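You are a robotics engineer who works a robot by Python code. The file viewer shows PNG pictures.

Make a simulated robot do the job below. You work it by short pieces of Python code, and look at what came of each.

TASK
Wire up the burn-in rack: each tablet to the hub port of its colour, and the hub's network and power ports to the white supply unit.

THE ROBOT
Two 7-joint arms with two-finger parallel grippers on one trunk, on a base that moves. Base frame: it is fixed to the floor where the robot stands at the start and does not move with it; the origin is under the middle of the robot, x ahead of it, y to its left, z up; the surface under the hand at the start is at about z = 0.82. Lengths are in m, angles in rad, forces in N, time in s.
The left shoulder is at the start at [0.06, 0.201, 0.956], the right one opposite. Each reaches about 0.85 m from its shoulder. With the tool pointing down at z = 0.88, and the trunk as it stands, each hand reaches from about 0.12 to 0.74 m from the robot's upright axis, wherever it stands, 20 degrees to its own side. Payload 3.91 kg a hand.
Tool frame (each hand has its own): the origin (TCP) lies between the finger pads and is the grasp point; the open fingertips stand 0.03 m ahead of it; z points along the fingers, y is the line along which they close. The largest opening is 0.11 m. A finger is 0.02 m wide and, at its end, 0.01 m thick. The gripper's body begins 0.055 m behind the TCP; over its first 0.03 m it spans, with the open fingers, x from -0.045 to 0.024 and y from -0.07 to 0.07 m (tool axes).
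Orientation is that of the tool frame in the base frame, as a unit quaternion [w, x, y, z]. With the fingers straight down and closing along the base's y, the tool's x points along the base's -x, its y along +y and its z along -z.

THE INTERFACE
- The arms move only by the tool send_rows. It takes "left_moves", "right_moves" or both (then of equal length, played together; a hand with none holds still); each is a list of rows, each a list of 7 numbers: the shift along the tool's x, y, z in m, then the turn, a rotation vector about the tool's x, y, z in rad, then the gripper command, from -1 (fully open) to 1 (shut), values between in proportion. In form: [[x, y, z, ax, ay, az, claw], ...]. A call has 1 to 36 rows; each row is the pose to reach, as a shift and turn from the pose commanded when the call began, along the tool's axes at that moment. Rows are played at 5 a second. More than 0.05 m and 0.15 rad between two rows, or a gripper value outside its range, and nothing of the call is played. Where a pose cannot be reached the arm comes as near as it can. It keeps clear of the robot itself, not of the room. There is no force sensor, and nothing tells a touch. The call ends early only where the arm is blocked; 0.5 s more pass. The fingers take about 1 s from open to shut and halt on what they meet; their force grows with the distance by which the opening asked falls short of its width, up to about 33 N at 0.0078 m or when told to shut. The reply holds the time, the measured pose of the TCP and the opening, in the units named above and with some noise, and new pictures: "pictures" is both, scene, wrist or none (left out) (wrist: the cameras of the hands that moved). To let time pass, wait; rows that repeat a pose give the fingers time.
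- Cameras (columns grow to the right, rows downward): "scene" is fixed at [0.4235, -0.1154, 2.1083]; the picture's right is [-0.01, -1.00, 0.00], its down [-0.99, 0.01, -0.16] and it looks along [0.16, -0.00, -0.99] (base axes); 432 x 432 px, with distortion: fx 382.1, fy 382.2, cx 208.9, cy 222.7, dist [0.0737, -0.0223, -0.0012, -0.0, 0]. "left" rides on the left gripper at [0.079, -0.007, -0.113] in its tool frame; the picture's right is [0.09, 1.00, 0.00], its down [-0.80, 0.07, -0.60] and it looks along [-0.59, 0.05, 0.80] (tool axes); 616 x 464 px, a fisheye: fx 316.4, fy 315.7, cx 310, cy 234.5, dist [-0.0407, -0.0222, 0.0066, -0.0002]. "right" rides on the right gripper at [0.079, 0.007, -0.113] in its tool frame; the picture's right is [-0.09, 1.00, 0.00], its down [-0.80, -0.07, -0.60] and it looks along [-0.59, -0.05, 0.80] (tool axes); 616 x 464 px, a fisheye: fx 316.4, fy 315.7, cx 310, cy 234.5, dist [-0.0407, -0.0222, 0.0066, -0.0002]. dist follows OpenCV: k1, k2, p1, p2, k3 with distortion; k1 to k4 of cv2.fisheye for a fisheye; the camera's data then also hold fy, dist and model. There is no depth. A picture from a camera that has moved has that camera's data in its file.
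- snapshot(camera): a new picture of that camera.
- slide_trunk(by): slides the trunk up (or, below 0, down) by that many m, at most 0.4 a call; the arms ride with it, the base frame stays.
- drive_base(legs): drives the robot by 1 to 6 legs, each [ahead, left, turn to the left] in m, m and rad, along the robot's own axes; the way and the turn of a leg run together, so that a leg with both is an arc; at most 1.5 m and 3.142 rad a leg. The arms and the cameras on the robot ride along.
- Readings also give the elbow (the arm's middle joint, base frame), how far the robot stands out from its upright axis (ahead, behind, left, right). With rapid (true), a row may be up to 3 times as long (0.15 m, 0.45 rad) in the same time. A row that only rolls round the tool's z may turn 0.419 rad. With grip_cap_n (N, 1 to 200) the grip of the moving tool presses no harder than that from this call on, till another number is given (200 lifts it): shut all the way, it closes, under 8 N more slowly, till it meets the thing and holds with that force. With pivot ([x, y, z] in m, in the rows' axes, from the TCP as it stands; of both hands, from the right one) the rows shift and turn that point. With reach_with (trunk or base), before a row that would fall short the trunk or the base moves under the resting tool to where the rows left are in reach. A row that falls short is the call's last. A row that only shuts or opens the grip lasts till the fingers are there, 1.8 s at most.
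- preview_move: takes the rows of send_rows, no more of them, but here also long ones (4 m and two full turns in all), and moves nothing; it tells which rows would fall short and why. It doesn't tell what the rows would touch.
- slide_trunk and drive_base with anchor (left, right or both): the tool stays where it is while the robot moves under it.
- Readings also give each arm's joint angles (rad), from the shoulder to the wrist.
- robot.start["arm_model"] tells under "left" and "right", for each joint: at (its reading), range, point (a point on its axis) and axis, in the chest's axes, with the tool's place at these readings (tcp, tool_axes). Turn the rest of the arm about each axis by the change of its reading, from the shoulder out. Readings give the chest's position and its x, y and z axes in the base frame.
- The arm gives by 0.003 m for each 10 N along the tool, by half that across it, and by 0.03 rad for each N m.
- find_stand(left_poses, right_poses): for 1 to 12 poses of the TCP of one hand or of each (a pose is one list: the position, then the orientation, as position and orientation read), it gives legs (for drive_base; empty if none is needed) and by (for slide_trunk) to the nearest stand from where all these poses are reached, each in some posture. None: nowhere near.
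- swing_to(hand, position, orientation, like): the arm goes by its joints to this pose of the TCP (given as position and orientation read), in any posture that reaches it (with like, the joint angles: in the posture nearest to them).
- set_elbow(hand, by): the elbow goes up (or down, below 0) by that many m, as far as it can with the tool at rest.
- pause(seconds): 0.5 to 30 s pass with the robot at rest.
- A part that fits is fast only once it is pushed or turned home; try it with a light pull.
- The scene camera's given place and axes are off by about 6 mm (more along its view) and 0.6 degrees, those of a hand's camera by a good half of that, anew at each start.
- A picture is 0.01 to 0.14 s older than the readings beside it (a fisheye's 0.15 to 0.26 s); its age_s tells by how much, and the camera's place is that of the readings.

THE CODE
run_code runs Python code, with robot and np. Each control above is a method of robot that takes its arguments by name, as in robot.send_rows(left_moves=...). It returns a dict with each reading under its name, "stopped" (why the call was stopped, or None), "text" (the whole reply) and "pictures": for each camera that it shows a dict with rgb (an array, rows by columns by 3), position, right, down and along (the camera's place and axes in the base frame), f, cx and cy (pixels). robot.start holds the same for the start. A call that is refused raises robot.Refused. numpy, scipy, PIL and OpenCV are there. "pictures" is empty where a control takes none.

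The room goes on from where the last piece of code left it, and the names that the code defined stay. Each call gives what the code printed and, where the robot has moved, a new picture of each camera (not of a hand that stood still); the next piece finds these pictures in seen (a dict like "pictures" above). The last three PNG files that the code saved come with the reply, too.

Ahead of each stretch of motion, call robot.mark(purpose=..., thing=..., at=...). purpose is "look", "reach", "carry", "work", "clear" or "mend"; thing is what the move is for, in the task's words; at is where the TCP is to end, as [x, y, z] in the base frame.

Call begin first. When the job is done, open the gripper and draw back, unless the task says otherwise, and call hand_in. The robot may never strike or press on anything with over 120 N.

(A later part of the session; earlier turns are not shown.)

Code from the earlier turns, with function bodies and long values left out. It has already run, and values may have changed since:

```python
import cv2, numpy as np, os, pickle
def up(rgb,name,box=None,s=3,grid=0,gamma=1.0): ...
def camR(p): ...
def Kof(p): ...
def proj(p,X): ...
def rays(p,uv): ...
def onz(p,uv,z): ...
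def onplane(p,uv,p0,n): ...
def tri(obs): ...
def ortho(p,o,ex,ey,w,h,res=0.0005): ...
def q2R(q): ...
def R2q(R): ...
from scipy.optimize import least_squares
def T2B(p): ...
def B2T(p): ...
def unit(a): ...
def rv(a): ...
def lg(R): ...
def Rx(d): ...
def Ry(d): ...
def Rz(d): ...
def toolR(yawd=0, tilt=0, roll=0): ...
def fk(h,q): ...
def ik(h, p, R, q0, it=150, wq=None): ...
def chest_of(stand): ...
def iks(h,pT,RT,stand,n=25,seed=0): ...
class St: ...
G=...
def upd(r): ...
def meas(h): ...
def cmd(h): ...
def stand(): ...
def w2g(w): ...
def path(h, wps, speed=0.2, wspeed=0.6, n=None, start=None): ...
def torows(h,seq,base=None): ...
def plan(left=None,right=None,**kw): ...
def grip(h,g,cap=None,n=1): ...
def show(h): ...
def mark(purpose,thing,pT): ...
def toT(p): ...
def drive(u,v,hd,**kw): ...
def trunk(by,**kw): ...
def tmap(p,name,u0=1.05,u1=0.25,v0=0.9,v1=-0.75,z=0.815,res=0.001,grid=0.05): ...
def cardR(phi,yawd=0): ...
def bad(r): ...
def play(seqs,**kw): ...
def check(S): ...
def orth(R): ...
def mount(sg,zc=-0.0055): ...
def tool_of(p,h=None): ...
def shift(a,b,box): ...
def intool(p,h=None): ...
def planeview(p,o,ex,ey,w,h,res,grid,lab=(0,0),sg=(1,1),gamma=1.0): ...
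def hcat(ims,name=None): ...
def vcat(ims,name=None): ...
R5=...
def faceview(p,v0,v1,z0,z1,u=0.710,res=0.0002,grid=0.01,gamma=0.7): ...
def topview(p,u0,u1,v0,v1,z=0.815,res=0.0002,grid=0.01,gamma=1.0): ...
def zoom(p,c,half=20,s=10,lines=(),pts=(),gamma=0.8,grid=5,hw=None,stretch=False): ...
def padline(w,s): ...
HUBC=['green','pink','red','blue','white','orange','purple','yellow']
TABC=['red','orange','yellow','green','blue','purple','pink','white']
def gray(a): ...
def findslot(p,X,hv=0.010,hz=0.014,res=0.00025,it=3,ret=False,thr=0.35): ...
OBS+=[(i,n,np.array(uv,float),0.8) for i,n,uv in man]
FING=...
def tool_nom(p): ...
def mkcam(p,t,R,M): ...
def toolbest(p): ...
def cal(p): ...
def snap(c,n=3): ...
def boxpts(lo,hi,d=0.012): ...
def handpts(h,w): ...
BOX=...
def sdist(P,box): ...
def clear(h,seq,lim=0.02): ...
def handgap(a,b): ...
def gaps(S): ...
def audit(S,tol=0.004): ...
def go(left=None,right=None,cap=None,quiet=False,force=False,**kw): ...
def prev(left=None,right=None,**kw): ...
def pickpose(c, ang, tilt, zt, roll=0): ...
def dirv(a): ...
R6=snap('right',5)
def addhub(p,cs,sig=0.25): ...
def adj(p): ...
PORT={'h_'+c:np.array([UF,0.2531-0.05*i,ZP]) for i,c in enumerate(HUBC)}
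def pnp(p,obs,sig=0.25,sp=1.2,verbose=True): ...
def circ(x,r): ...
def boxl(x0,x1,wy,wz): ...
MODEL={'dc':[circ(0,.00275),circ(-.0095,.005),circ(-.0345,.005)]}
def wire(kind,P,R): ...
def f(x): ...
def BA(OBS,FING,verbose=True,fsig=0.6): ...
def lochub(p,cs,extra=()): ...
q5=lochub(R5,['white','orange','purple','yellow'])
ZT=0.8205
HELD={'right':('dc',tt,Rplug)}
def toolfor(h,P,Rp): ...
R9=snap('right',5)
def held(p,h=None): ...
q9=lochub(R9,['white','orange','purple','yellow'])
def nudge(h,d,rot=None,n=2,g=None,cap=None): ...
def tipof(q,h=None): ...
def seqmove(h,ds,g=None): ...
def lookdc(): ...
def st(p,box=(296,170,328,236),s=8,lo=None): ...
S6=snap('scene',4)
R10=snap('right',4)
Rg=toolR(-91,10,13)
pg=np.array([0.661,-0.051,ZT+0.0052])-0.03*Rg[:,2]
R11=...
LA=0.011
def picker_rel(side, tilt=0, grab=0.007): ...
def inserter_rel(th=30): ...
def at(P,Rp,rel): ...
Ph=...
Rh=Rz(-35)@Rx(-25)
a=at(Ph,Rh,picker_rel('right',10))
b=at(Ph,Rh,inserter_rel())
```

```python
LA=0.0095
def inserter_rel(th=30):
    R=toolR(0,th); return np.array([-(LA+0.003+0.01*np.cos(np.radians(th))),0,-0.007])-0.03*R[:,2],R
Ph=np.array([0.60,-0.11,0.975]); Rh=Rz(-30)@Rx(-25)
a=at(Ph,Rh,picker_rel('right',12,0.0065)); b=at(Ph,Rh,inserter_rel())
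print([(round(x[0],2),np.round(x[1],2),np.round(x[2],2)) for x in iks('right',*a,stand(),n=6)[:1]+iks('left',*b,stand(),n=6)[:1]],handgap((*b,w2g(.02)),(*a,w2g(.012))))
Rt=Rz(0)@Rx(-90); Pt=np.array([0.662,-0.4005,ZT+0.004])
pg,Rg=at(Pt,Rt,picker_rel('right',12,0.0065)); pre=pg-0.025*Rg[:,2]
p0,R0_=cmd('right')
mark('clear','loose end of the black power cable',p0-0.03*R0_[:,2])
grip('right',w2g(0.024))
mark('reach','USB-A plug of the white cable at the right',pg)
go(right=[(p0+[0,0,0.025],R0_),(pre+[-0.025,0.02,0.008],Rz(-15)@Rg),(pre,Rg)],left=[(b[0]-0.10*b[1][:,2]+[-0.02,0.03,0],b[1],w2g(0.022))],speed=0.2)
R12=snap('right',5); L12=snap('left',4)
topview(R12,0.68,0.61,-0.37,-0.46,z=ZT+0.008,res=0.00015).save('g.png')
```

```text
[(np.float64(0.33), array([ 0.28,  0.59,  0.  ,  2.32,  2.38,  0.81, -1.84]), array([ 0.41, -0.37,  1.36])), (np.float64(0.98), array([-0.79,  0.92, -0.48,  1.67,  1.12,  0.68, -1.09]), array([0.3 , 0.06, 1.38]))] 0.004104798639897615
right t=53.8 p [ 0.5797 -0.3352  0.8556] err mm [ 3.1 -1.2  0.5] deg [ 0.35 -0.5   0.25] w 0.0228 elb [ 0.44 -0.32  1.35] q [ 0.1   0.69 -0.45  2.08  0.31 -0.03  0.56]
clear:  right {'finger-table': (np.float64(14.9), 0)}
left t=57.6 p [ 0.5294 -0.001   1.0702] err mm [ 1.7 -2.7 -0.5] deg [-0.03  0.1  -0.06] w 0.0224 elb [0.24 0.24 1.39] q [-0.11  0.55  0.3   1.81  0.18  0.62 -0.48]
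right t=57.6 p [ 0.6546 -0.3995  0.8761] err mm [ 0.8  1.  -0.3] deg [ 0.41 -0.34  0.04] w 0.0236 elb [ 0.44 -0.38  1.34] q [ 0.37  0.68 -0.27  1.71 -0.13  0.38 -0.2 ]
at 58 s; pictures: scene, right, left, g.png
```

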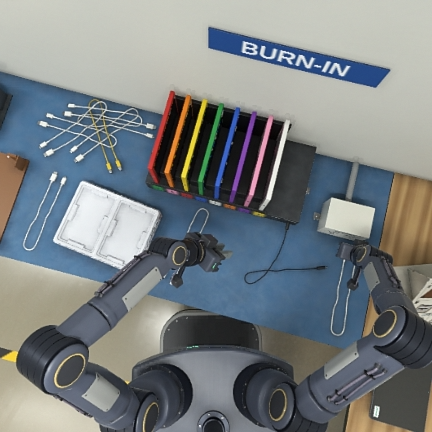

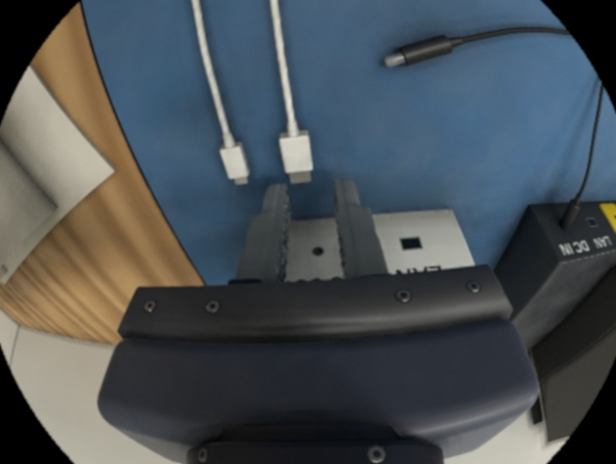

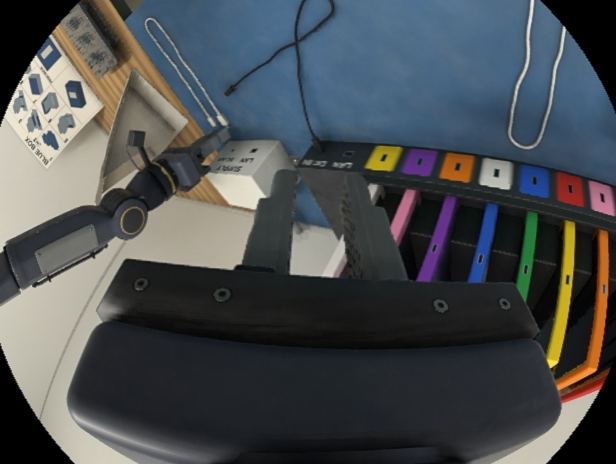

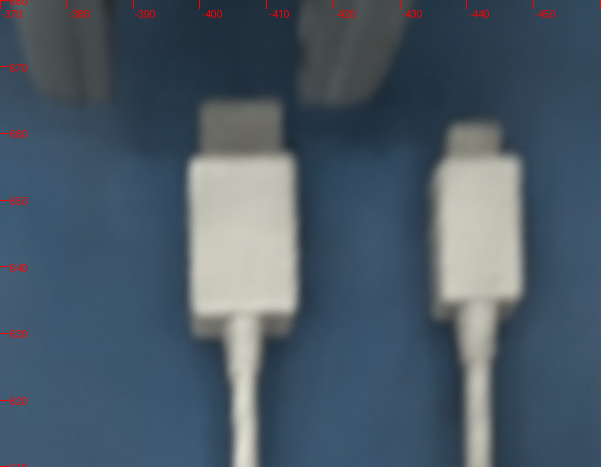

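```python
print(onplane(R12,[(318,251.3),(410.7,243.3),(592,222)],[0.7018,0,0],[1,0,0]))
print(onplane(q9,[(69.8,252.9),(118.7,249)],[0.7018,0,0],[1,0,0]), tool_nom(R12)[0]-R12['cmd'][0])
im1=addhub(L12,['pink','red','blue','white','orange','purple','yellow'],0.2)
addhub(R9,['white','orange','purple','yellow']); addhub(R10,['orange','purple','yellow'])
def fs(p,n,X,hv,hz,sig=0.25,thr=0.35):
    uv=findslot(p,X,hv,hz,thr=thr); OBS.append((p['id'],n,uv,sig)); return zoom(p,uv,12,6,pts=[onplane(p,uv,[X[0],0,0],[1,0,0])[0]],grid=0)
PORT['lans']=np.array([0.7018,-0.3405,0.8488])
ims=[fs(R12,'dcout',PORT['dcout']+[0,-.004,0],.008,.008),fs(R12,'lans',PORT['lans']+[0,-.004,0],.014,.012),fs(R9,'dcout',PORT['dcout'],.008,.008),fs(R9,'lans',PORT['lans'],.014,.012),fs(R11,'lans',PORT['lans'],.014,.012),fs(L12,'lans',PORT['lans'],.014,.012)]
OBS+=[(R9['id'],'lanh',np.array([394.0,224.66]),.25),(R5['id'],'lanh',np.array([462,200.5]),.3),(R12['id'],'lanh',np.array([592,222.]),.6)]
TP={c:np.array([0.707,0.2539-0.05*i,0.964]) for i,c in enumerate(TABC)}
vcat([im1,hcat(ims),faceview(L12,0.28,-0.12,1.0,0.93,u=0.707,res=0.0003)],'g.png')
M,PT,D=BA(OBS,FING)
for k in ('h_green','h_yellow','dcout','lans','lanh'): print(k,PT[k])
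```

```text
[[ 0.7018 -0.3994  0.8518]
 [ 0.7018 -0.3401  0.8516]
 [ 0.7018 -0.1497  0.8489]]
[[ 0.7018 -0.3998  0.8493]
 [ 0.7018 -0.34    0.8492]] [ 0.0008 -0.0004 -0.0003]
pink [0.7008 0.2065 0.8508]
red [0.7009 0.1563 0.8507]
blue [0.701  0.1063 0.8509]
white [0.7011 0.0561 0.8505]
orange [0.7013 0.0059 0.8504]
purple [ 0.7014 -0.0443  0.8501]
yellow [ 0.7015 -0.0946  0.8501]
white [0.7011 0.054  0.851 ]
orange [0.7013 0.0039 0.8508]
purple [ 0.7014 -0.046   0.851 ]
yellow [ 0.7015 -0.0959  0.851 ]
orange [0.7013 0.006  0.8557]
purple [ 0.7014 -0.042   0.8553]
yellow [ 0.7015 -0.0896  0.8556]
1 right [ 0.46 -0.26  0.36 -0.11 -0.09  0.05] vs cmd [-0.1 -0.6  0.3] rms 0.31
2 left [ 0.23 -0.29  0.14 -0.07 -0.03 -0.05] vs cmd [ 0.3 -0.9 -0.2] rms 0.23
3 right [-1.21  0.26  0.11  0.05  0.13  0.02] vs cmd [-1.4  0.1 -0.1] rms 0.34
4 left [-0.47  0.52 -0.16  0.11  0.11 -0.02] vs cmd [-0.3  0.4 -0.2] rms 0.3
6 right [ 0.41 -0.28 -0.17  0.02 -0.04 -0.09] vs cmd [-41.9  68.  237.7] rms 0.36
7 right [ 0.74  0.78 -0.23  0.08 -0.04  0.17] vs cmd [ 0.5  0.3 -0.6] rms 0.68
14 left [ 0.29 -0.34  0.07 -0.03 -0.07 -0.03] vs cmd [ 1.9 -1.7 -0.2] rms 0.3
19 right [ 0.5   0.09  0.85 -0.04 -0.03  0.02] vs cmd [1.7 0.8 0.5] rms 0.2
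21 right [-0.09  0.99  0.52  0.02 -0.02 -0.01] vs cmd [0.3 0.8 0.4] rms 0.12
22 right [ 0.4   0.41  1.12  0.01 -0.03  0.  ] vs cmd [0.5 0.1 1.7] rms 0.05
24 right [-0.34 -0.32 -0.63 -0.08  0.01 -0.08] vs cmd [-0.1 -0.8 -0.5] rms 0.07
33 right [-2.26  0.72 -0.34 -0.04  0.02  0.05] vs cmd [-3.   0.5 -0.5] rms 0.13
34 right [-0.27 -1.12  0.24 -0.   -0.01 -0.05] vs cmd [ 0.3 -3.3  0. ] rms 0.05
35 right [-0.12 -0.1  -0.82 -0.04  0.02 -0.04] vs cmd [ 0.3  0.1 -1. ] rms 0.19
36 left [ 0.71 -1.18 -1.05 -0.05  0.    0.03] vs cmd [ 1.8 -2.6 -1. ] rms 0.08
left [-4.1882 -2.8794  3.1365  0.6672 -0.4651  0.2466] [0.4583 0.3501 0.7294 0.1448 0.1699 0.1727]
right [ 5.1174 -0.7247 -3.905  -0.4408 -0.5022  0.0752] [0.4146 0.2868 0.6928 0.1261 0.1446 0.1555]
finger [-0.0003  0.0012 -0.0004]
h_green [0.7009 0.2543 0.8499]
h_yellow [ 0.702  -0.0957  0.8499]
dcout [ 0.7022 -0.3998  0.8502]
lans [ 0.7021 -0.3401  0.8502]
lanh [ 0.7014 -0.1511  0.8484]
at 58 s; pictures: g.png
```

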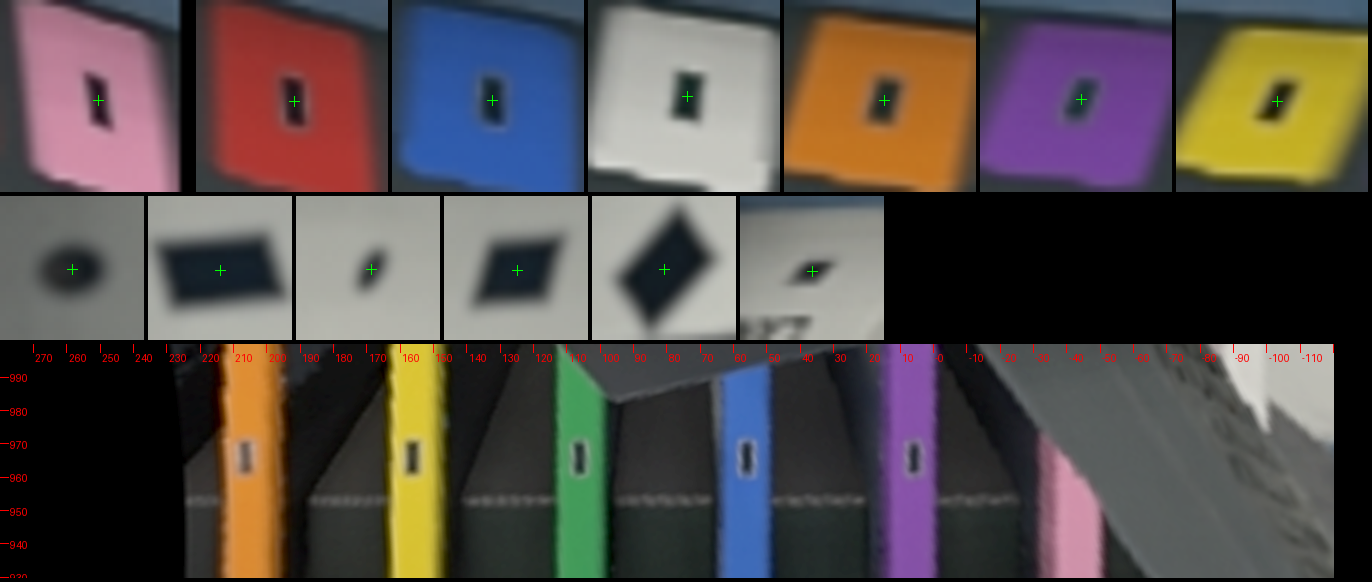

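```python
MOUNT=dict(M)
for c in HUBC: PORT['h_'+c]=PT['h_'+c]
for k in ('dcout','lans','lanh'): PORT[k]=PT[k].copy()
PORT['lanh']=np.array([0.7022,-0.1507,0.8478]); PORT['dcin']=np.array([0.7022,-0.1978,0.8478])
ZT=0.8212; BOX['table'][1][2]=ZT; BOX['supply'][1][2]=0.914
lib5=r'''
from scipy.ndimage import map_coordinates, gaussian_filter1d
def chan(p,mode='white'):
    a=p['rgb'].astype(float)
    if mode=='white': return 0.6*a[...,0]+0.4*a[...,1]
    if mode=='gray': return a@np.array([.3,.5,.2])
    if mode=='yellow': return (a[...,0]+a[...,1])/2-a[...,2]
def edgeobs(p,I,edges,rng,ns=5,ming=2.0):
    # edges: (A,B,inside point,sign); sign +1 where the inside is brighter, 0 for either
    out=[]; s=np.arange(-rng-1,rng+1.001,0.1)
    for k,(A,B,C,sg) in enumerate(edges):
        ts=(np.arange(ns)+.5)/ns; X=A+np.outer(ts,B-A); uv=proj(p,X); d=proj(p,X+(B-A)*0.01)-uv; L=np.linalg.norm(d,axis=1,keepdims=True); d/=L
        n=np.c_[-d[:,1],d[:,0]]; n*=np.sign(((proj(p,C)[0]-uv)*n).sum(1,keepdims=True))
        hw=max(0.3,L.mean()*100/ns/2)
        for t,u,nn,dd in zip(ts,uv,n,d):
            Q=u+s[:,None,None]*nn+np.linspace(-hw,hw,5)[None,:,None]*dd
            if Q.min()<1 or Q[...,0].max()>I.shape[1]-2 or Q[...,1].max()>I.shape[0]-2: continue
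            pr=map_coordinates(I,[Q[...,1],Q[...,0]],order=3,prefilter=False).mean(1); g=gaussian_filter1d(pr,3,order=1,mode='nearest')*10
            g=np.abs(g) if sg==0 else g*sg
            g2=g[10:-10]; j=int(np.argmax(g2*np.exp(-0.3*(s[10:-10]/rng)**2)))+10
            while 10<j<len(g)-11 and max(g[j-1],g[j+1])>g[j]: j+=1 if g[j+1]>g[j-1] else -1
            if j<=10 or j>=len(g)-11 or g[j]<ming: continue
            w=np.clip(g[j-10:j+11]-0.6*g[j],0,None); off=(w*s[j-10:j+11]).sum()/w.sum()
            out.append((k,t,u+off*nn,nn,g[j]))
    return out
def efit(views,x0,sig,rngs=(4,2.5,1.5,1.5),mode='white',ns=5,verbose=True):
    # views: list of (picture, function of the parameters giving the edges)
    from scipy.ndimage import spline_filter
    x0=np.array(x0,float); sig=np.array(sig,float); x=x0.copy(); Is=[spline_filter(chan(p,mode)) for p,f in views]
    for rng in rngs:
        O=[edgeobs(p,I,f(x),rng,ns) for (p,f),I in zip(views,Is)]
        def res(y):
            r=[y]
            for (p,f),o in zip(views,O):
                if not o: continue
                E=f(x0+y*sig); uv=proj(p,[E[k][0]+t*(E[k][1]-E[k][0]) for k,t,_,_,_ in o])
                r.append(((uv-np.array([a[2] for a in o]))*np.array([a[3] for a in o])).sum(1)/(0.25*np.sqrt(1+(8/np.array([a[4] for a in o]))**2)))
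            return np.concatenate(r)
        s=least_squares(res,(x-x0)/sig,loss='cauchy',f_scale=2); x=x0+s.x*sig
    rr=s.fun[len(x):]*0.25; sd=np.sqrt(np.diag(np.linalg.inv(s.jac.T@s.jac+1e-6*np.eye(len(x)))))*sig
    if verbose:
        ks=[(i,a[0]) for i,o in enumerate(O) for a in o]
        print('fit',x,'sd',sd,'n',len(rr),'edge res',{'%d.%d'%k:round(float(np.mean([r for r,kk in zip(rr,ks) if kk==k])),2) for k in sorted(set(ks))})
    return x
# tip length, tip width, tip thickness, body length, body width, body thickness
DIM={'A':[.0097,.012,.0045,.024,.016,.008],'C':[.007,.0083,.0025,.0215,.012,.0065]}
def setmodel(k):
    lt,wt,tt,lb,wb,tb=DIM[k]
    MODEL[k]=(boxl(0,-lt,tt,wt)+boxl(-lt,-lt-lb,tb,wb)) if k!='N' else (boxl(0,-lt,wt,tt)+boxl(-lt,-lt-lb,wb,tb))
for k in DIM: setmodel(k)
def rect(x0,x1,w,h,sides='frlb',m=0.15,sg=1):
    # a face at height h in a frame with x along, y across and z up
    C=np.array([(x0+x1)/2,0,h]); E=[]
    for s in sides:
        A,B={'f':([x0,-w/2,h],[x0,w/2,h]),'b':([x1,-w/2,h],[x1,w/2,h]),'l':([x0,w/2,h],[x1,w/2,h]),'r':([x0,-w/2,h],[x1,-w/2,h])}[s]
        A=np.array(A); B=np.array(B); E.append((A+m*(B-A),B-m*(B-A),C,sg))
    return E
def xf(E,P,R): return [(P+R@a,P+R@b,P+R@c,s) for a,b,c,s in E]
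def flatedges(d,body='frlb',tip='frl'):
    lt,wt,tt,lb,wb,tb=d
    return rect(-lt,-lt-lb,wb,tb/2,body)+rect(0,-lt*0.7,wt,tt/2,tip)
def elines(E): return [np.array([a,b]) for a,b,c,s in E]
def fitflat(p,kind,P0,ang,zs=0.0007,body='frlb',tip='frl',rngs=(7,4,2.5,1.5),zc=None,name='g.png'):
    zc=ZT+DIM[kind][5]/2 if zc is None else zc
    f=lambda x:xf(flatedges(DIM[kind],body,tip),np.array([x[0],x[1],x[2]]),Rz(x[3]))
    x=efit([(p,f)],[P0[0],P0[1],zc,ang],[.006,.006,zs,8],rngs)
    if name: zoom(p,proj(p,x[:3]-0.016*dirv(x[3]))[0],36,6,hw=36,lines=elines(f(x)),grid=10).save(name)
    return x[:3],x[3]
'''
open('lib5.py','w').write(lib5); exec(lib5)
cal(R12)
q12=pnp(R12,[(PORT[n],o[2]) for n in ('dcout','lans','lanh') for o in OBS if o[0]==R12['id'] and o[1]==n])
ims=[]
for k,P0_ in (('A',(0.666,-0.4065)),('C',(0.663,-0.441))):
    d=DIM[k]
    f=lambda x:xf(flatedges([x[3],x[4],d[2],x[5],x[6],d[5]]),np.array([x[0],x[1],ZT+d[5]/2]),Rz(x[2]))
    x=efit([(q12,f)],[*P0_,0,d[0],d[1],d[3],d[4]],[.005,.005,5,.002,.002,.002,.002],(5,3,2,1.5))
    ims.append(zoom(q12,proj(q12,[x[0]-0.016,x[1],ZT+.004])[0],32,8,hw=26,lines=elines(f(x)),grid=10)); print(k,x*[1e3,1e3,1,1e3,1e3,1e3,1e3])
hcat(ims,'g.png')
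```

```text
pnp 35 tool-cmd mm [ 0.68  0.23 -1.29] deg [ 0.22 -0.28 -0.12] res [[-0.1, -0.0], [0.2, -0.0], [-0.2, 0.0]]
fit [ 0.6651 -0.4061  0.5554  0.0097  0.0123  0.0231  0.0158] sd [0.0001 0.0001 0.1965 0.0001 0.0001 0.0001 0.0001] n 35 edge res {'0.0': -0.0, '0.1': -0.05, '0.2': 0.03, '0.3': 0.02, '0.4': -0.0, '0.5': 0.03, '0.6': -0.03}
A [ 665.1206 -406.0789    0.5554    9.7421   12.3048   23.0614   15.8131]
fit [ 0.663  -0.4416  0.9355  0.0067  0.008   0.021   0.0124] sd [0.0001 0.0001 0.2699 0.0001 0.0001 0.0002 0.0001] n 35 edge res {'0.0': 0.02, '0.1': -0.02, '0.2': 0.02, '0.3': -0.01, '0.4': -0.0, '0.5': 0.02, '0.6': -0.03}
C [ 662.9924 -441.5694    0.9355    6.7307    8.0029   20.9694   12.3707]
at 58 s; pictures: g.png
```

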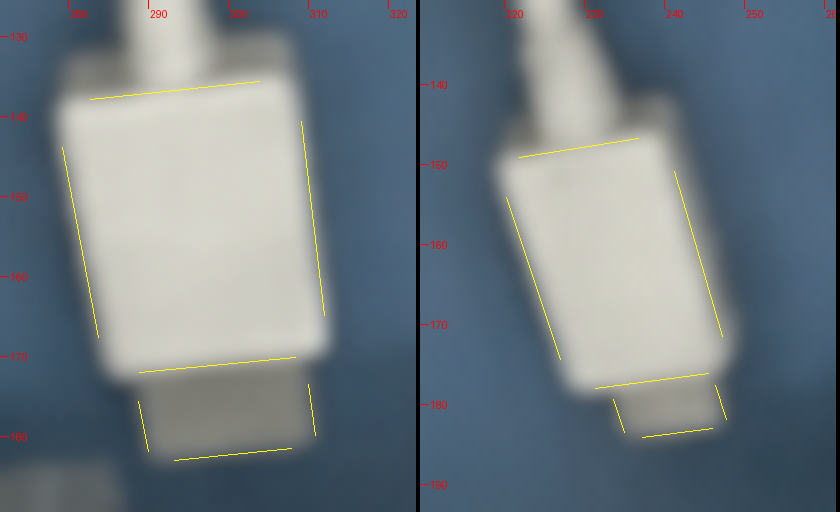

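```python
DIM['A']=[.0097,.0123,.0045,.0231,.0158,.008]; DIM['C']=[.0067,.0081,.0025,.021,.0123,.0065]
for k in DIM: setmodel(k)
LA=0.0097
Pt=np.array([0.6651,-0.4061,ZT+0.004]); Rt=Rz(0.55)@Rx(-90)
pg,Rg=at(Pt,Rt,picker_rel('right',12,0.0068))
err=q12['T'][0]-R12['cmd'][0]
pc=pg-[err[0],err[1],0]+[0,0,0.0003]
go(right=[(pc-0.012*Rg[:,2],Rg),(pc,Rg,w2g(0.022))],speed=0.06)
grip('right',1.0)
R13=snap('right',5); q=intool(R13)
def heldflat(p,kind,rel,body='frlb',tip='',sig=(.003,.0007,.0008,2,2,2),name='g.png'):
    # plug seen from above by the hand that took it off the bench; rel: flat plug frame in the tool frame
    q=intool(p); P,R=rel
    pose=lambda x:(P+R@x[:3],R@rv(np.radians(x[3:])))
    f=lambda x:xf(flatedges(DIM[kind],body,tip),*pose(x))
    x=efit([(q,f)],np.zeros(6),sig,(6,3,2,1.5))
    if name: zoom(q,proj(q,P-0.014*R[:,0])[0],40,6,hw=36,lines=elines(f(x)),grid=10).save(name)
    return pose(x)
rel0=(Rg.T@(Pt-pg),Rg.T@Rz(0.55))
relA=heldflat(R13,'A',rel0)
```

```text
clear:  right {'finger-table': (np.float64(0.3), 2), 'body-supply': (np.float64(7.3), 2)}
right t=59.2 p [ 0.6619 -0.4057  0.8524] err mm [ 0.7  0.7 -0.5] deg [ 0.17 -0.02  0.27] w 0.0216 elb [ 0.45 -0.38  1.32] q [ 0.41  0.75 -0.25  1.65 -0.13  0.36 -0.23]
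right t=60.2 p [ 0.6615 -0.4054  0.8525] err mm [ 0.3  0.9 -0.4] deg [ 0.35 -0.45  0.29] w 0.0109 elb [ 0.45 -0.39  1.32] q [ 0.42  0.75 -0.25  1.66 -0.13  0.35 -0.23]
fit [-0.0002  0.0001 -0.0008 -1.06    0.1554 -0.1934] sd [0.0004 0.0002 0.0005 1.2633 0.5532 0.4679] n 20 edge res {'0.0': -0.01, '0.1': -0.04, '0.2': -0.05, '0.3': -0.01}
at 60 s; pictures: scene, right, g.png
```

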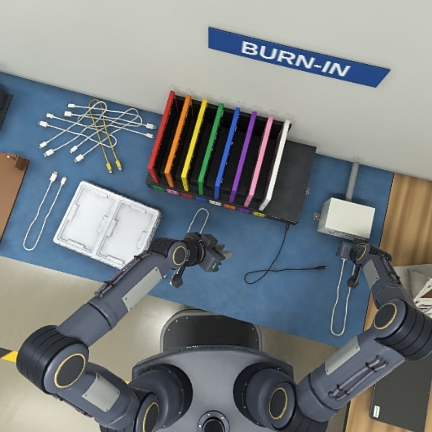

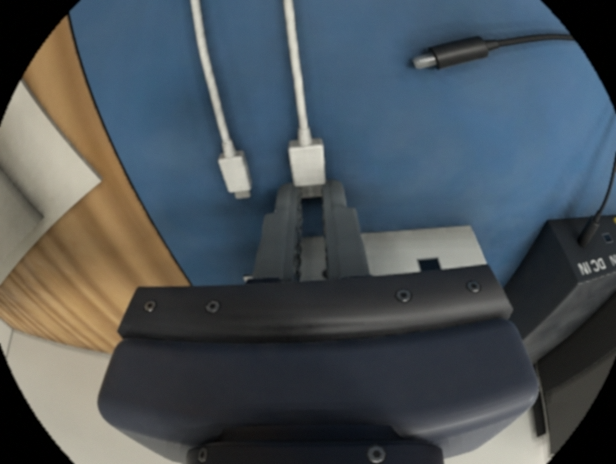

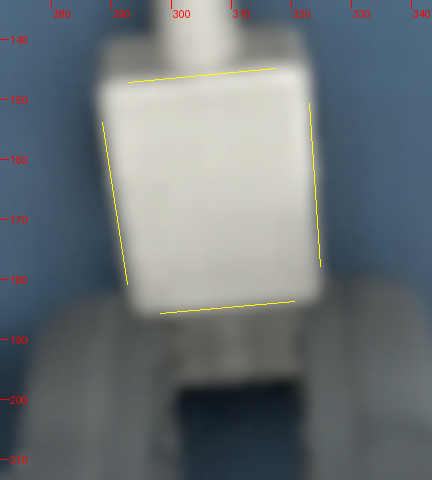

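```python
HELD['right']=('A',relA[0],rel0[1]@Rx(-90))
pa,Ra_=toolfor('right',Ph,Rh); pb,Rb_=at(Ph,Rh,inserter_rel())
p0,R0_=cmd('right')
wr=[(p0+[-0.02,0.01,0.05],R0_),(pa,Ra_)]
wl=[(pb-0.07*Rb_[:,2],Rb_),(pb-0.032*Rb_[:,2],Rb_,w2g(0.02))]
mark('carry','USB-A plug, to hand it to the left hand upright',pa)
go(right=wr,left=wl,speed=0.18)
R14=snap('right',5); L14=snap('left',5)
relA2=heldflat(R14,'A',rel0,name=None)
hcat([zoom(R14,(310,150),75,4,hw=90,lines=held(R14),grid=20),zoom(L14,(315,170),75,4,hw=90,lines=wire('A',*tipof(R14)),grid=20)],'g.png')
```

```text
clear:  right {'finger-table': (np.float64(11.4), 0), 'body-supply': (np.float64(17.3), 0)} hands 19.1 mm at 13
left t=63.6 p [ 0.5669 -0.0682  1.0162] err mm [ 2.4 -1.4 -1.1] deg [ 0.07 -0.02 -0.01] w 0.0200 elb [0.31 0.19 1.36] q [-0.26  0.78  0.26  1.7   0.14  0.46 -0.39]
right t=63.6 p [ 0.5841 -0.1307  0.9864] err mm [-0.5 -0.1 -0.4] deg [ 0.21 -0.17  0.02] w 0.0109 elb [ 0.37 -0.57  1.08] q [ 1.3   1.33  1.33  2.33  0.56 -0.6  -0.7 ]
fit [ 0.0008  0.0002 -0.0026 -0.443   0.1469 -0.7346] sd [0.001  0.0003 0.001  1.4044 0.903  0.6751] n 19 edge res {'0.0': -0.0, '0.1': -0.1, '0.2': -0.06, '0.3': -0.02}
at 64 s; pictures: scene, right, left, g.png
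```

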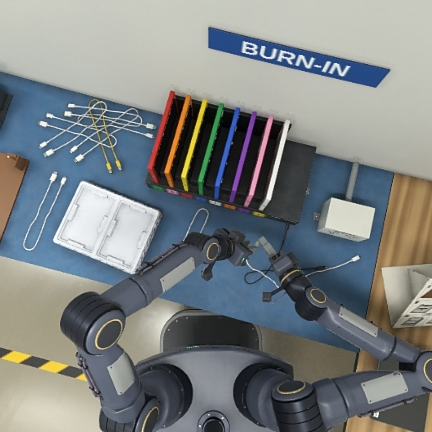

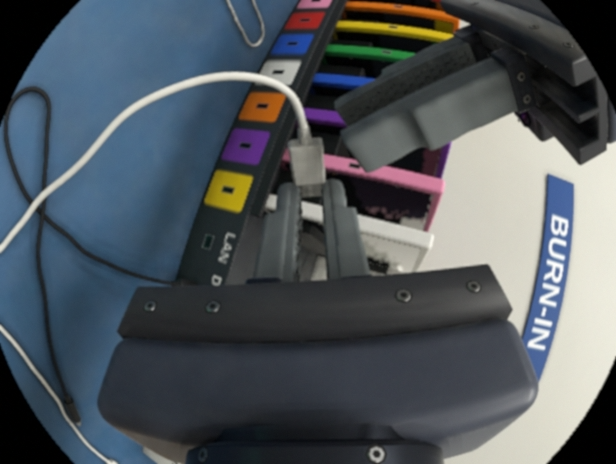

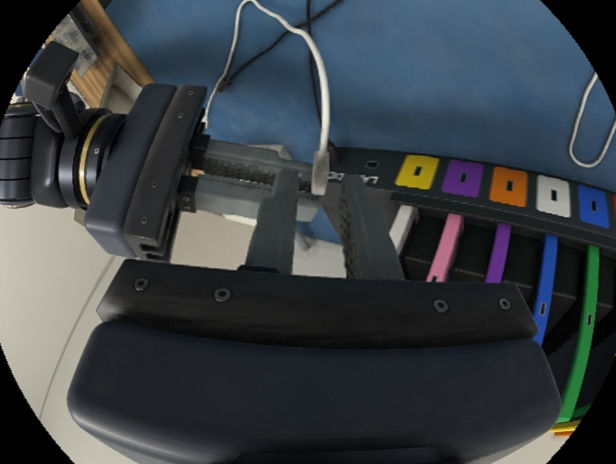

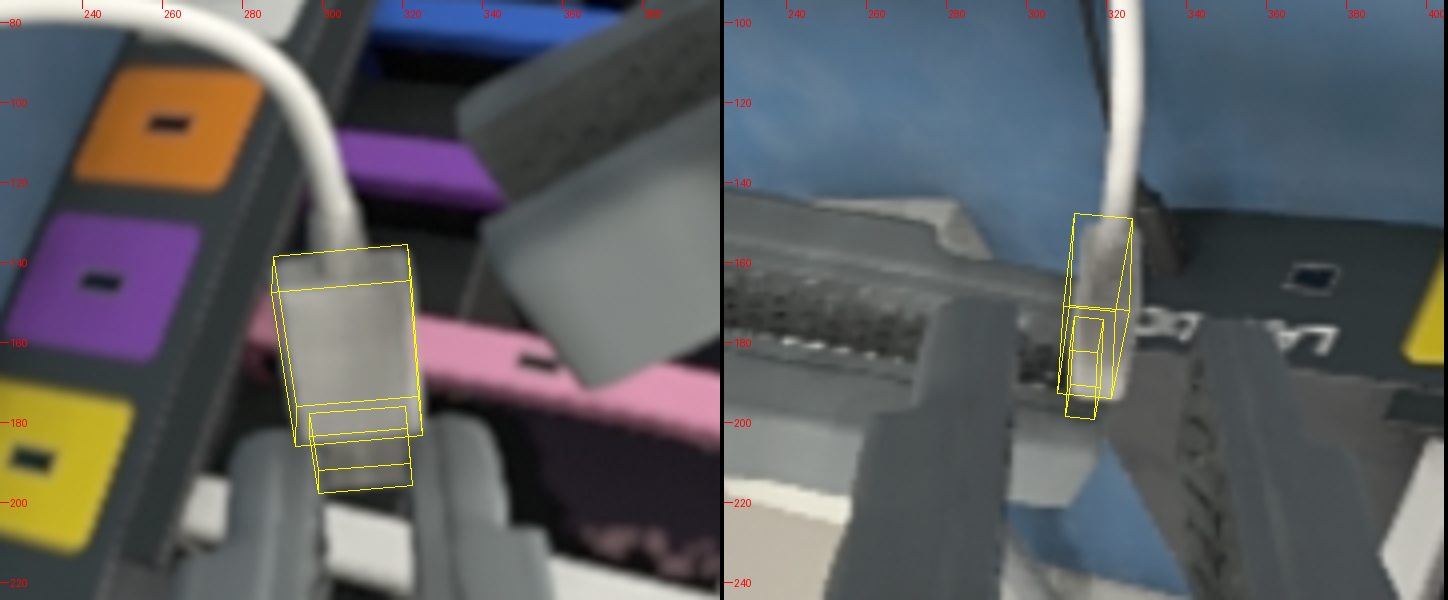

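```python
def upedges(d,body='frl',tip=''):
    lt,wt,tt,lb,wb,tb=d
    return rect(-lt,-lt-lb,tb,wb/2,body)+rect(0,-lt*0.4,tt,wt/2,tip)
Pw,Rw=tipof(R14)
f=lambda x:xf(upedges(DIM['A']),Pw+Rw@x[:3],Rw)
x=efit([(L14,f)],np.zeros(3),[.0015,.002,.0015],(5,3,2,1.5))
Pl=Pw+Rw@x
pb,Rb_=at(Pl,Rw,inserter_rel()); pb=pb-(L14['T'][0]-L14['cmd'][0])
print(pb-at(Ph,Rh,inserter_rel())[0])
mark('reach','USB-A plug body, from the right hand',pb)
go(left=[(pb-0.016*Rb_[:,2],Rb_),(pb,Rb_,w2g(0.018))],speed=0.06)
R15=snap('right',4); L15=snap('left',4)
hcat([zoom(R15,(310,160),55,5,hw=70,grid=20),zoom(L15,(320,200),55,5,hw=70,grid=20)],'g.png')
```

```text
fit [-0.0033  0.001   0.0025] sd [0.0029 0.0002 0.0017] n 15 edge res {'0.0': -0.02, '0.1': 0.3, '0.2': 0.32}
[-0.0036  0.0041  0.0023]
clear:  hands 6.7 mm at 2
left t=65.1 p [ 0.5697 -0.0819  0.9944] err mm [ 0.7 -1.1 -0.1] deg [ 0.07 -0.05 -0.16] w 0.0184 elb [0.32 0.19 1.35] q [-0.28  0.85  0.25  1.68  0.13  0.41 -0.39]
at 65 s; pictures: scene, left, g.png
```

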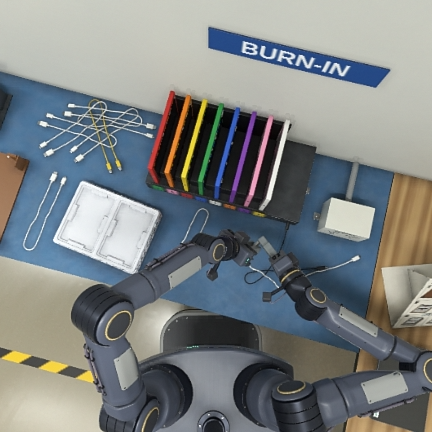

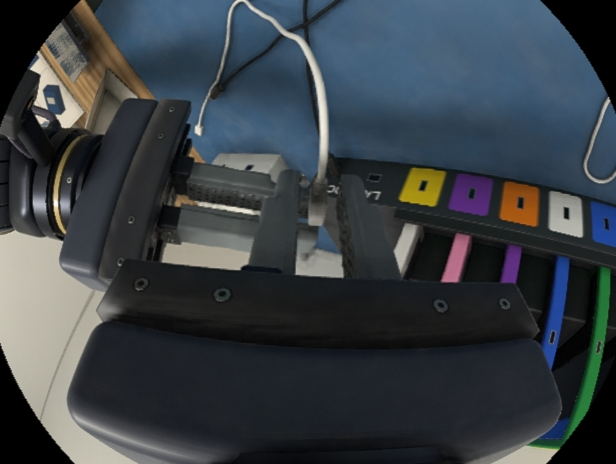

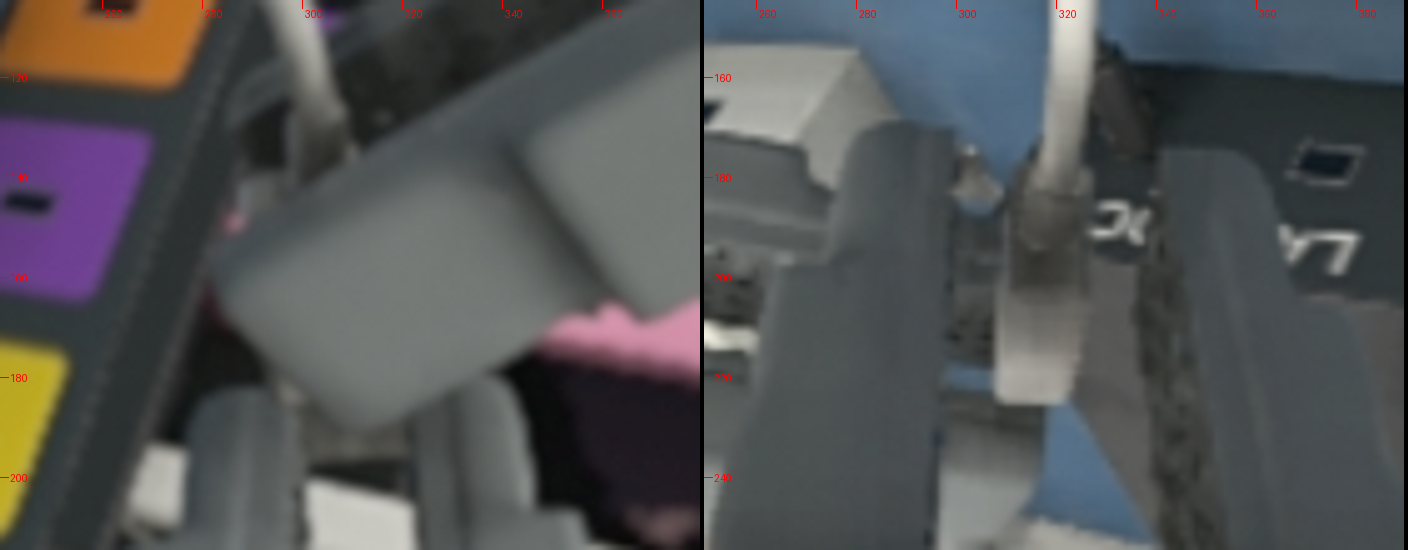

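```python
grip('left',1.0)
R16=snap('right',4); L16=snap('left',4)
p0,R0_=cmd('right')
mark('clear','USB-A plug, handed to the left hand',p0-0.03*R0_[:,2])
grip('right',w2g(0.024))
go(right=[(p0-0.022*R0_[:,2]-0.02*R0_[:,0],R0_,w2g(0.04))],speed=0.08)
R17=snap('right',5); L17=snap('left',5)
hcat([zoom(R16,(310,160),45,5,hw=45,grid=20),zoom(R17,(310,120),45,5,hw=45,grid=20),zoom(L16,(320,205),45,5,hw=30,grid=20),zoom(L17,(320,205),45,5,hw=30,grid=20)],'g.png')
```

```text
left t=65.9 p [ 0.5697 -0.0818  0.9945] err mm [ 0.7 -1.   0. ] deg [ 0.18  0.05 -0.18] w 0.0064 elb [0.33 0.19 1.35] q [-0.28  0.85  0.25  1.68  0.13  0.41 -0.39]
right t=66.7 p [ 0.584  -0.129   0.9871] err mm [-0.5  1.6  0.3] deg [ 0.34 -0.03  0.02] w 0.0236 elb [ 0.37 -0.57  1.08] q [ 1.3   1.33  1.34  2.33  0.56 -0.6  -0.7 ]
clear:  hands 23.4 mm at 0
right t=67.7 p [ 0.5869 -0.1597  0.9965] err mm [ 1.  -1.4 -1.2] deg [0.45 0.08 0.25] w 0.0398 elb [ 0.34 -0.58  1.12] q [ 1.4   1.21  1.35  2.32  0.63 -0.46 -0.72]
at 68 s; pictures: scene, right, left, g.png
```

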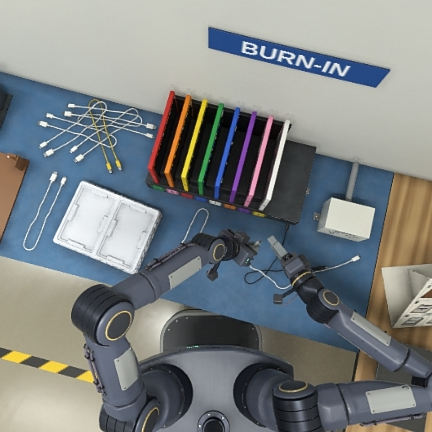

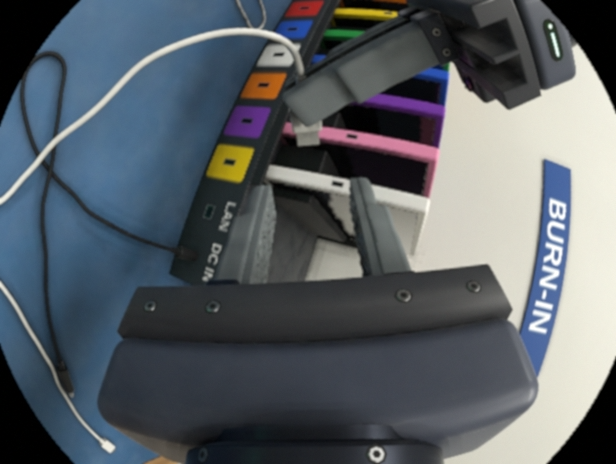

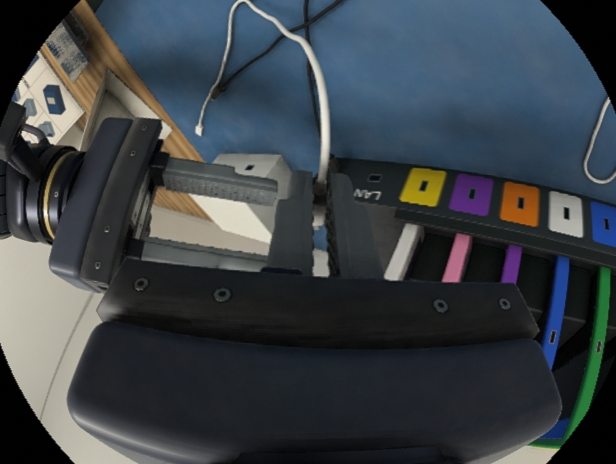

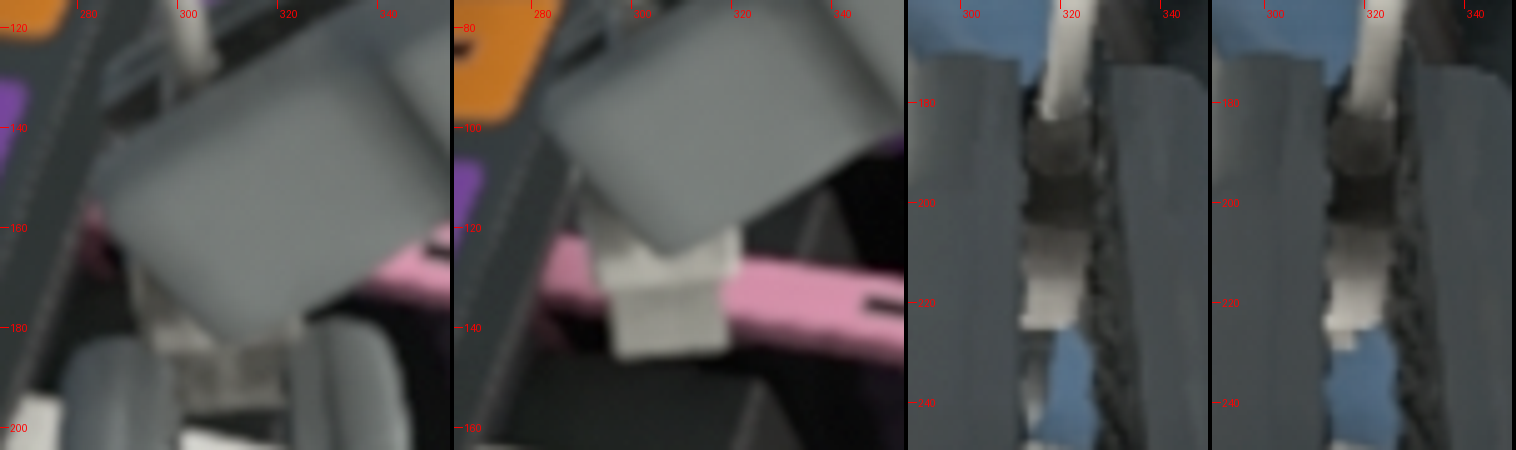

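```python
def addtab(p,cs,sig=0.25):
    row=[]; cal(p)
    q=pnp(p,[(PORT[o[1]],o[2]) for o in OBS if o[0]==p['id'] and o[1] in PORT],verbose=False)
    for c in cs:
        uv,X,a=findslot(q,TP[c],0.0035,0.008,ret=True,it=3); OBS.append((p['id'],'t_'+c,uv,sig)); row.append(zoom(q,uv,10,5,pts=[X],grid=0))
    return hcat(row)
import io,contextlib
with contextlib.redirect_stdout(io.StringIO()):
    cal(R17); cal(L17); cal(R14); cal(L14)
    addhub(R17,['red','blue','orange','purple','yellow']); addhub(L17,['blue','white','orange','purple','yellow']); addhub(R14,['red','blue','orange','purple','yellow']); addhub(L14,['blue','white','orange','purple','yellow'])
vcat([hcat([addtab(L12,['orange','yellow','green','blue','purple']),addtab(R17,['white','pink']),addtab(R14,['pink'])]),hcat([addtab(L17,['blue','green']),addtab(L14,['blue','green']),addtab(R5,['white','pink']),addtab(R6,['purple']),addtab(R10,['purple']),addtab(R9,['pink'])])],'f.png')
with contextlib.redirect_stdout(io.StringIO()) as so: M,PT,D=BA(OBS,FING)
print('\n'.join(so.getvalue().split('\n')[-9:]))
for k in PT:
    if k[:2] in('t_',) or k in ('h_green','h_yellow','dcout','lans','lanh'): print(k,PT[k])
```

```text
36 left [ 0.7  -0.59 -0.65 -0.05  0.04  0.06] vs cmd [ 1.8 -2.1 -0.6] rms 0.07
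38 right [ 0.08  0.04 -0.23  0.22 -0.03  0.11] vs cmd [ 0.1 -0.3 -0.3] rms 0.28
39 left [-0.   -0.69 -0.08 -0.06 -0.01 -0.05] vs cmd [ 1.7 -1.8 -0.5] rms 0.04
44 right [-0.59 -1.13  0.82 -0.1   0.   -0.02] vs cmd [-0.2 -1.7  0.3] rms 0.13
45 left [ 0.23 -0.52 -0.28 -0.01  0.01 -0.06] vs cmd [ 1.1 -1.6 -0.5] rms 0.05
left [-4.342  -2.8288  3.1583  0.7047 -0.4298  0.2254] [0.429  0.3329 0.5669 0.1337 0.1481 0.1515]
right [ 5.1712 -0.8957 -4.3975 -0.5419 -0.4366  0.0446] [0.3912 0.2565 0.5056 0.1126 0.1223 0.1309]
finger [-0.0004  0.0012 -0.0005]

dcout [ 0.7024 -0.3998  0.8502]
h_green [0.7007 0.2548 0.8501]
h_yellow [ 0.7019 -0.0951  0.8501]
lanh [ 0.7015 -0.1507  0.8486]
lans [ 0.7022 -0.34    0.8503]
t_blue [0.7074 0.0551 0.9652]
t_green [0.7072 0.1051 0.9651]
t_pink [ 0.7085 -0.0442  0.9657]
t_purple [0.7074 0.0052 0.9653]
t_white [ 0.7082 -0.0949  0.9656]
at 68 s; pictures: f.png
```

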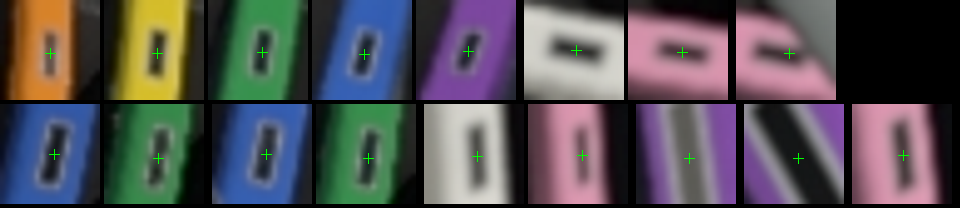

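```python
OBS=[o for o in OBS if not(o[0]==R14['id'] and o[1]=='t_pink')]
M,PT,D=BA(OBS,FING,verbose=False); MOUNT=dict(M)
for c in HUBC: PORT['h_'+c]=PT['h_'+c].copy()
for k in ('dcout','lans'): PORT[k]=PT[k].copy()
RACKR=Rz(np.degrees(np.arctan2(PORT['h_yellow'][0]-PORT['h_green'][0],0.35)))
PORT['lanh']=PORT['h_yellow']+RACKR@[0,-0.055,-0.002]; PORT['dcin']=PORT['h_yellow']+RACKR@[0,-0.102,-0.002]
off=np.mean([PT['t_'+c]-PORT['h_'+HUBC[TABC.index(c)]] for c in ('green','blue','purple','pink','white')],0); print(off)
for i,c in enumerate(TABC):
    PORT['t_'+c]=PORT['h_'+HUBC[i]]+off
    if 't_'+c in PT: print(c,(PT['t_'+c]-PORT['t_'+c])*1e3)
lib6=r'''
from scipy.ndimage import spline_filter
if 'USED' not in globals(): USED={'dcin'}
LAB=[0.0197,0.0245,0.0,0.0]
def selfmask(p):
    m=np.zeros(p['rgb'].shape[:2],np.uint8); q=intool(p); w=p.get('w',.11)
    for s in (-1,1):
        P=np.r_[boxpts([-.011,w/2,.005],[.011,w/2+.0115,.031],.01),boxpts([-.011,w/2,-.05],[.011,w/2+.018,.005],.01)]*[1,s,1]
        cv2.fillConvexPoly(m,cv2.convexHull(proj(q,P).astype(np.int32)),1)
    poly={'right':[(128,281),(320,275),(492,258),(520,315),(545,385),(520,464),(110,464),(92,400),(110,330)],'left':[(122,253),(320,270),(520,276),(545,335),(570,400),(540,464),(90,464),(60,400),(92,315)]}[p['cam']]
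    cv2.fillPoly(m,[np.array(poly,np.int32)],1)
    yy,xx=np.mgrid[:464,:616]; m[np.hypot(xx-310,yy-234.5)>318]=1; m[:3]=1; m[-3:]=1; m[:,:3]=1; m[:,-3:]=1
    return cv2.dilate(m,np.ones((5,5),np.uint8))>0
def free(m,uv):
    uv=np.round(np.atleast_2d(uv)).astype(int)
    return bool(((uv>=0)&(uv<[616,464])).all() and not m[uv[:,1],uv[:,0]].any())
def labedges(c,L=None):
    a,b,dz,du=L or LAB; P=PORT['h_'+c]+[du,0,dz]; E=[]
    for s in (-1,1):
        E.append((P+RACKR@[0,s*a,-b*.72],P+RACKR@[0,s*a,b*.72],P,1)); E.append((P+RACKR@[0,-a*.65,s*b],P+RACKR@[0,a*.65,s*b],P,1))
    return E
SLOT={'h':(.0055,.0133),'t':(.003,.009),'lanh':(.0125,.0085),'lans':(.0125,.0085),'dcout':(.006,.006),'dcin':(.006,.006)}
def loc(p,verbose=True,skip=(),only=None,name=None):
    cal(p); t,R=p['T']; m=selfmask(p); I=spline_filter(p['rgb'].astype(float).max(2)); d=np.zeros(6)
    def cam(d):
        tt=t+d[:3]*1e-3; RR=rv(d[3:]*1e-2)@R; q=mkcam(p,tt,RR,MOUNT[p['cam']]); q['T']=(tt,RR); return q
    ok=lambda X:(X-p['position'])[0]/np.linalg.norm(X-p['position'])>0.38 and np.linalg.norm(X-p['position'])<0.5
    for it,rng in enumerate((7,3,1.8)):
        q=cam(d); pts=[]
        for n,X in PORT.items():
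            if n in USED or n in skip or not ok(X) or (only and n not in only): continue
            sv,sz=SLOT[n if n in SLOT else n[0]]
            if n[0]=='t' and it==0: continue
            hv,hz=(.0038,.0075) if n[0]=='t' else (sv/2+(.005,.003,.003)[it],sz/2+(.005,.003,.003)[it])
            if not free(m,proj(q,[X+[0,a*sv*.6,b*sz*.6] for a in(-1,0,1) for b in(-1,0,1)])): continue
            try: uv=findslot(q,X,hv,hz,it=2,thr=0.25 if n=='lanh' else 0.35)
            except Exception: continue
            if np.linalg.norm(uv-proj(q,X)[0])<rng: pts.append((n,X,uv))
        E=[e for c in HUBC for e in labedges(c) if ok(e[0]) and 'L'+c not in skip and free(m,proj(q,[e[0],(e[0]+e[1])/2,e[1]]))]
        O=edgeobs(q,I,E,rng,3,ming=6) if E else []
        EX=np.array([E[k][0]+s*(E[k][1]-E[k][0]) for k,s,_,_,_ in O]); EU=np.array([o[2] for o in O]); EN=np.array([o[3] for o in O])
        def res(d):
            c=cam(d); r=[d[:3]/1.5,d[3:]/0.25]
            if pts: r.append(((proj(c,[a[1] for a in pts])-np.array([a[2] for a in pts]))/0.2).ravel())
            if O: r.append(((proj(c,EX)-EU)*EN).sum(1)/0.45)
            return np.concatenate(r)
        s=least_squares(res,d,loss='soft_l1' if it==0 else 'cauchy',f_scale=1.5); d=s.x
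    q=cam(d); q['pts']=pts; r=res(d); rp=r[6:6+2*len(pts)].reshape(-1,2)*.2; re=r[6+2*len(pts):]*.45
    if verbose: print('loc',p['id'],p['cam'],'tool-cmd',np.round((q['T'][0]-p['cmd'][0])*1e3,2),np.round(np.degrees(lg(q['T'][1]@p['cmd'][1].T)),2),{a[0]:round(float(np.hypot(*e)),1) for a,e in zip(pts,rp)},'edges',len(re),'med %.2f'%(np.median(np.abs(re)) if len(re) else 0))
    return q
'''
open('lib6.py','w').write(lib6); exec(lib6)
def qq(p): cal(p); return pnp(p,[(PORT[o[1]],o[2]) for o in OBS if o[0]==p['id'] and o[1] in PORT],verbose=False)
chan0=chan
def chan(p,mode='white'): return p['rgb'].astype(float).max(2) if mode=='max' else chan0(p,mode)
views=[(qq(p),(lambda x,cs=cs:[e for c in cs for e in labedges(c,list(x))])) for p,cs in ((R5,['orange','purple','yellow']),(R6,['orange','purple']),(L17,['white','orange','purple','yellow']),(L12,['red','blue','white']),(R9,['orange','purple','yellow']))]
import io,contextlib
with contextlib.redirect_stdout(io.StringIO()): x=efit(views,LAB,[.001]*4,(2.5,1.5),mode='max',ns=3)
print(x*1e3); LAB=list(x)
qR=loc(R17); qL=loc(L17); loc(R9); loc(R5); loc(R12)
```

```text
[0.0059 0.0002 0.1151]
green [ 0.1531  0.1112 -0.2048]
blue [ 0.1538  0.1223 -0.0945]
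purple [ 0.0401  0.1614 -0.0423]
pink [-0.2383 -0.2411  0.1982]
white [-0.1086 -0.1538  0.1435]
[19.2403 23.9666 -0.3596  0.337 ]
loc 44 right tool-cmd [ 0.13 -1.82 -0.29] [0.28 0.   0.16] {'h_red': 0.2, 'h_blue': 0.1, 'h_white': 0.1, 'h_orange': 0.1, 'h_purple': 0.2, 'h_yellow': 0.2, 'lanh': 0.1, 't_pink': 0.0, 't_white': 0.0} edges 59 med 0.18
loc 45 left tool-cmd [ 1.39 -1.53 -0.37] [ 0.08  0.15 -0.11] {'h_blue': 0.1, 'h_white': 0.1, 'h_orange': 0.2, 'h_purple': 0.2, 'h_yellow': 0.1, 'lanh': 0.1, 'dcout': 0.7, 'lans': 0.2, 't_green': 0.0} edges 51 med 0.15
loc 24 right tool-cmd [ 0.05 -0.13 -0.57] [ 0.   -0.19 -0.25] {'h_white': 0.1, 'h_orange': 0.2, 'h_purple': 0.1, 'h_yellow': 0.1, 'lanh': 0.1, 'dcout': 0.0, 'lans': 0.1, 't_pink': 0.1} edges 42 med 0.11
loc 19 right tool-cmd [2.08 1.4  0.34] [0.15 0.01 0.17] {'h_orange': 0.1, 'h_purple': 0.1, 'h_yellow': 0.1, 'dcout': 0.1, 't_purple': 0.9, 't_pink': 0.1, 't_white': 0.0} edges 42 med 0.17
loc 35 right tool-cmd [ 0.4   0.14 -1.11] [ 0.28 -0.28 -0.09] {'lanh': 0.1, 'dcout': 0.1, 'lans': 0.1} edges 0 med 0.00
at 68 s; pictures: none, as the robot has not moved
```

```python
def chan(p,mode='white'):
    a=p['rgb'].astype(float)
    return {'max':lambda:a.max(2),'min':lambda:a.min(2),'g':lambda:a[...,1],'white':lambda:.6*a[...,0]+.4*a[...,1],'gray':lambda:a@[.3,.5,.2],'yellow':lambda:(a[...,0]+a[...,1])/2-a[...,2]}[mode]()
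def sideedges(d,s):
    lt,wt,tt,lb,wb,tb=d; Rf=Rx(-90*s)   # flat frame whose top is the plug's face on side s (+1: left)
    E=rect(-0.0005,-lt*0.8,wt,tt/2,'rl',m=0.1)+rect(0,-lt,wt,tt/2,'f')+rect(-lt,-lt-0.0045,wb,tb/2,'rl',m=0.2)
    return xf(E,np.zeros(3),Rf)
def fitheld(qi,qs,kind='A',th=30,name='g.png',rngs=(6,3,2,1.5),x0=None):
    h=qi['cam']; s=-1 if h=='left' else 1; t,R=qi['T']; pr,Rr=inserter_rel(th); P0=-Rr.T@pr; R0=Rr.T; d=DIM[kind]
    rel=lambda x:(P0+R0@x[:3],R0@rv(np.radians(x[3:6])))
    pose=lambda x:(t+R@rel(x)[0],R@rel(x)[1])
    fi=lambda x:xf(rect(-d[0],-d[0]-d[3],d[5]*.7,d[4]/2,'f'),*pose(x))
    fs=lambda x:xf(sideedges(d,s),*pose(x))
    x=efit([(qi,fi),(qs,fs)],np.zeros(6) if x0 is None else x0,[.003,.0002,.003,.2,3,.2],rngs,mode='g',ns=3)
    P,Rp=pose(x)
    if name: hcat([zoom(qs,proj(qs,P-0.008*Rp[:,0])[0],22,8,hw=24,lines=elines(fs(x)),grid=10),zoom(qi,proj(qi,P-0.016*Rp[:,0])[0],32,6,hw=18,lines=wire(kind,P,Rp),grid=10,gamma=0.6)],name)
    HELD[h]=(kind,*rel(x)); return x
HELD.pop('right',None)
x=fitheld(qL,qR,x0=np.array([0.002,0,-0.002,0,0,0])); print(HELD['left'])
```

```text
fit [ 0.0043 -0.0001 -0.0023 -0.0244  2.1191  0.0115] sd [0.0001 0.0002 0.0001 0.2002 0.7049 0.2001] n 15 edge res {'0.0': -0.03, '1.0': 0.25, '1.1': 0.23, '1.2': 0.01, '1.4': 0.07}
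('A', array([-0.0245, -0.0001,  0.0388]), array([[-0.8469,  0.0004, -0.5317],
       [ 0.0002,  1.    ,  0.0004],
       [ 0.5317,  0.0003, -0.8469]]))
at 68 s; pictures: g.png
```

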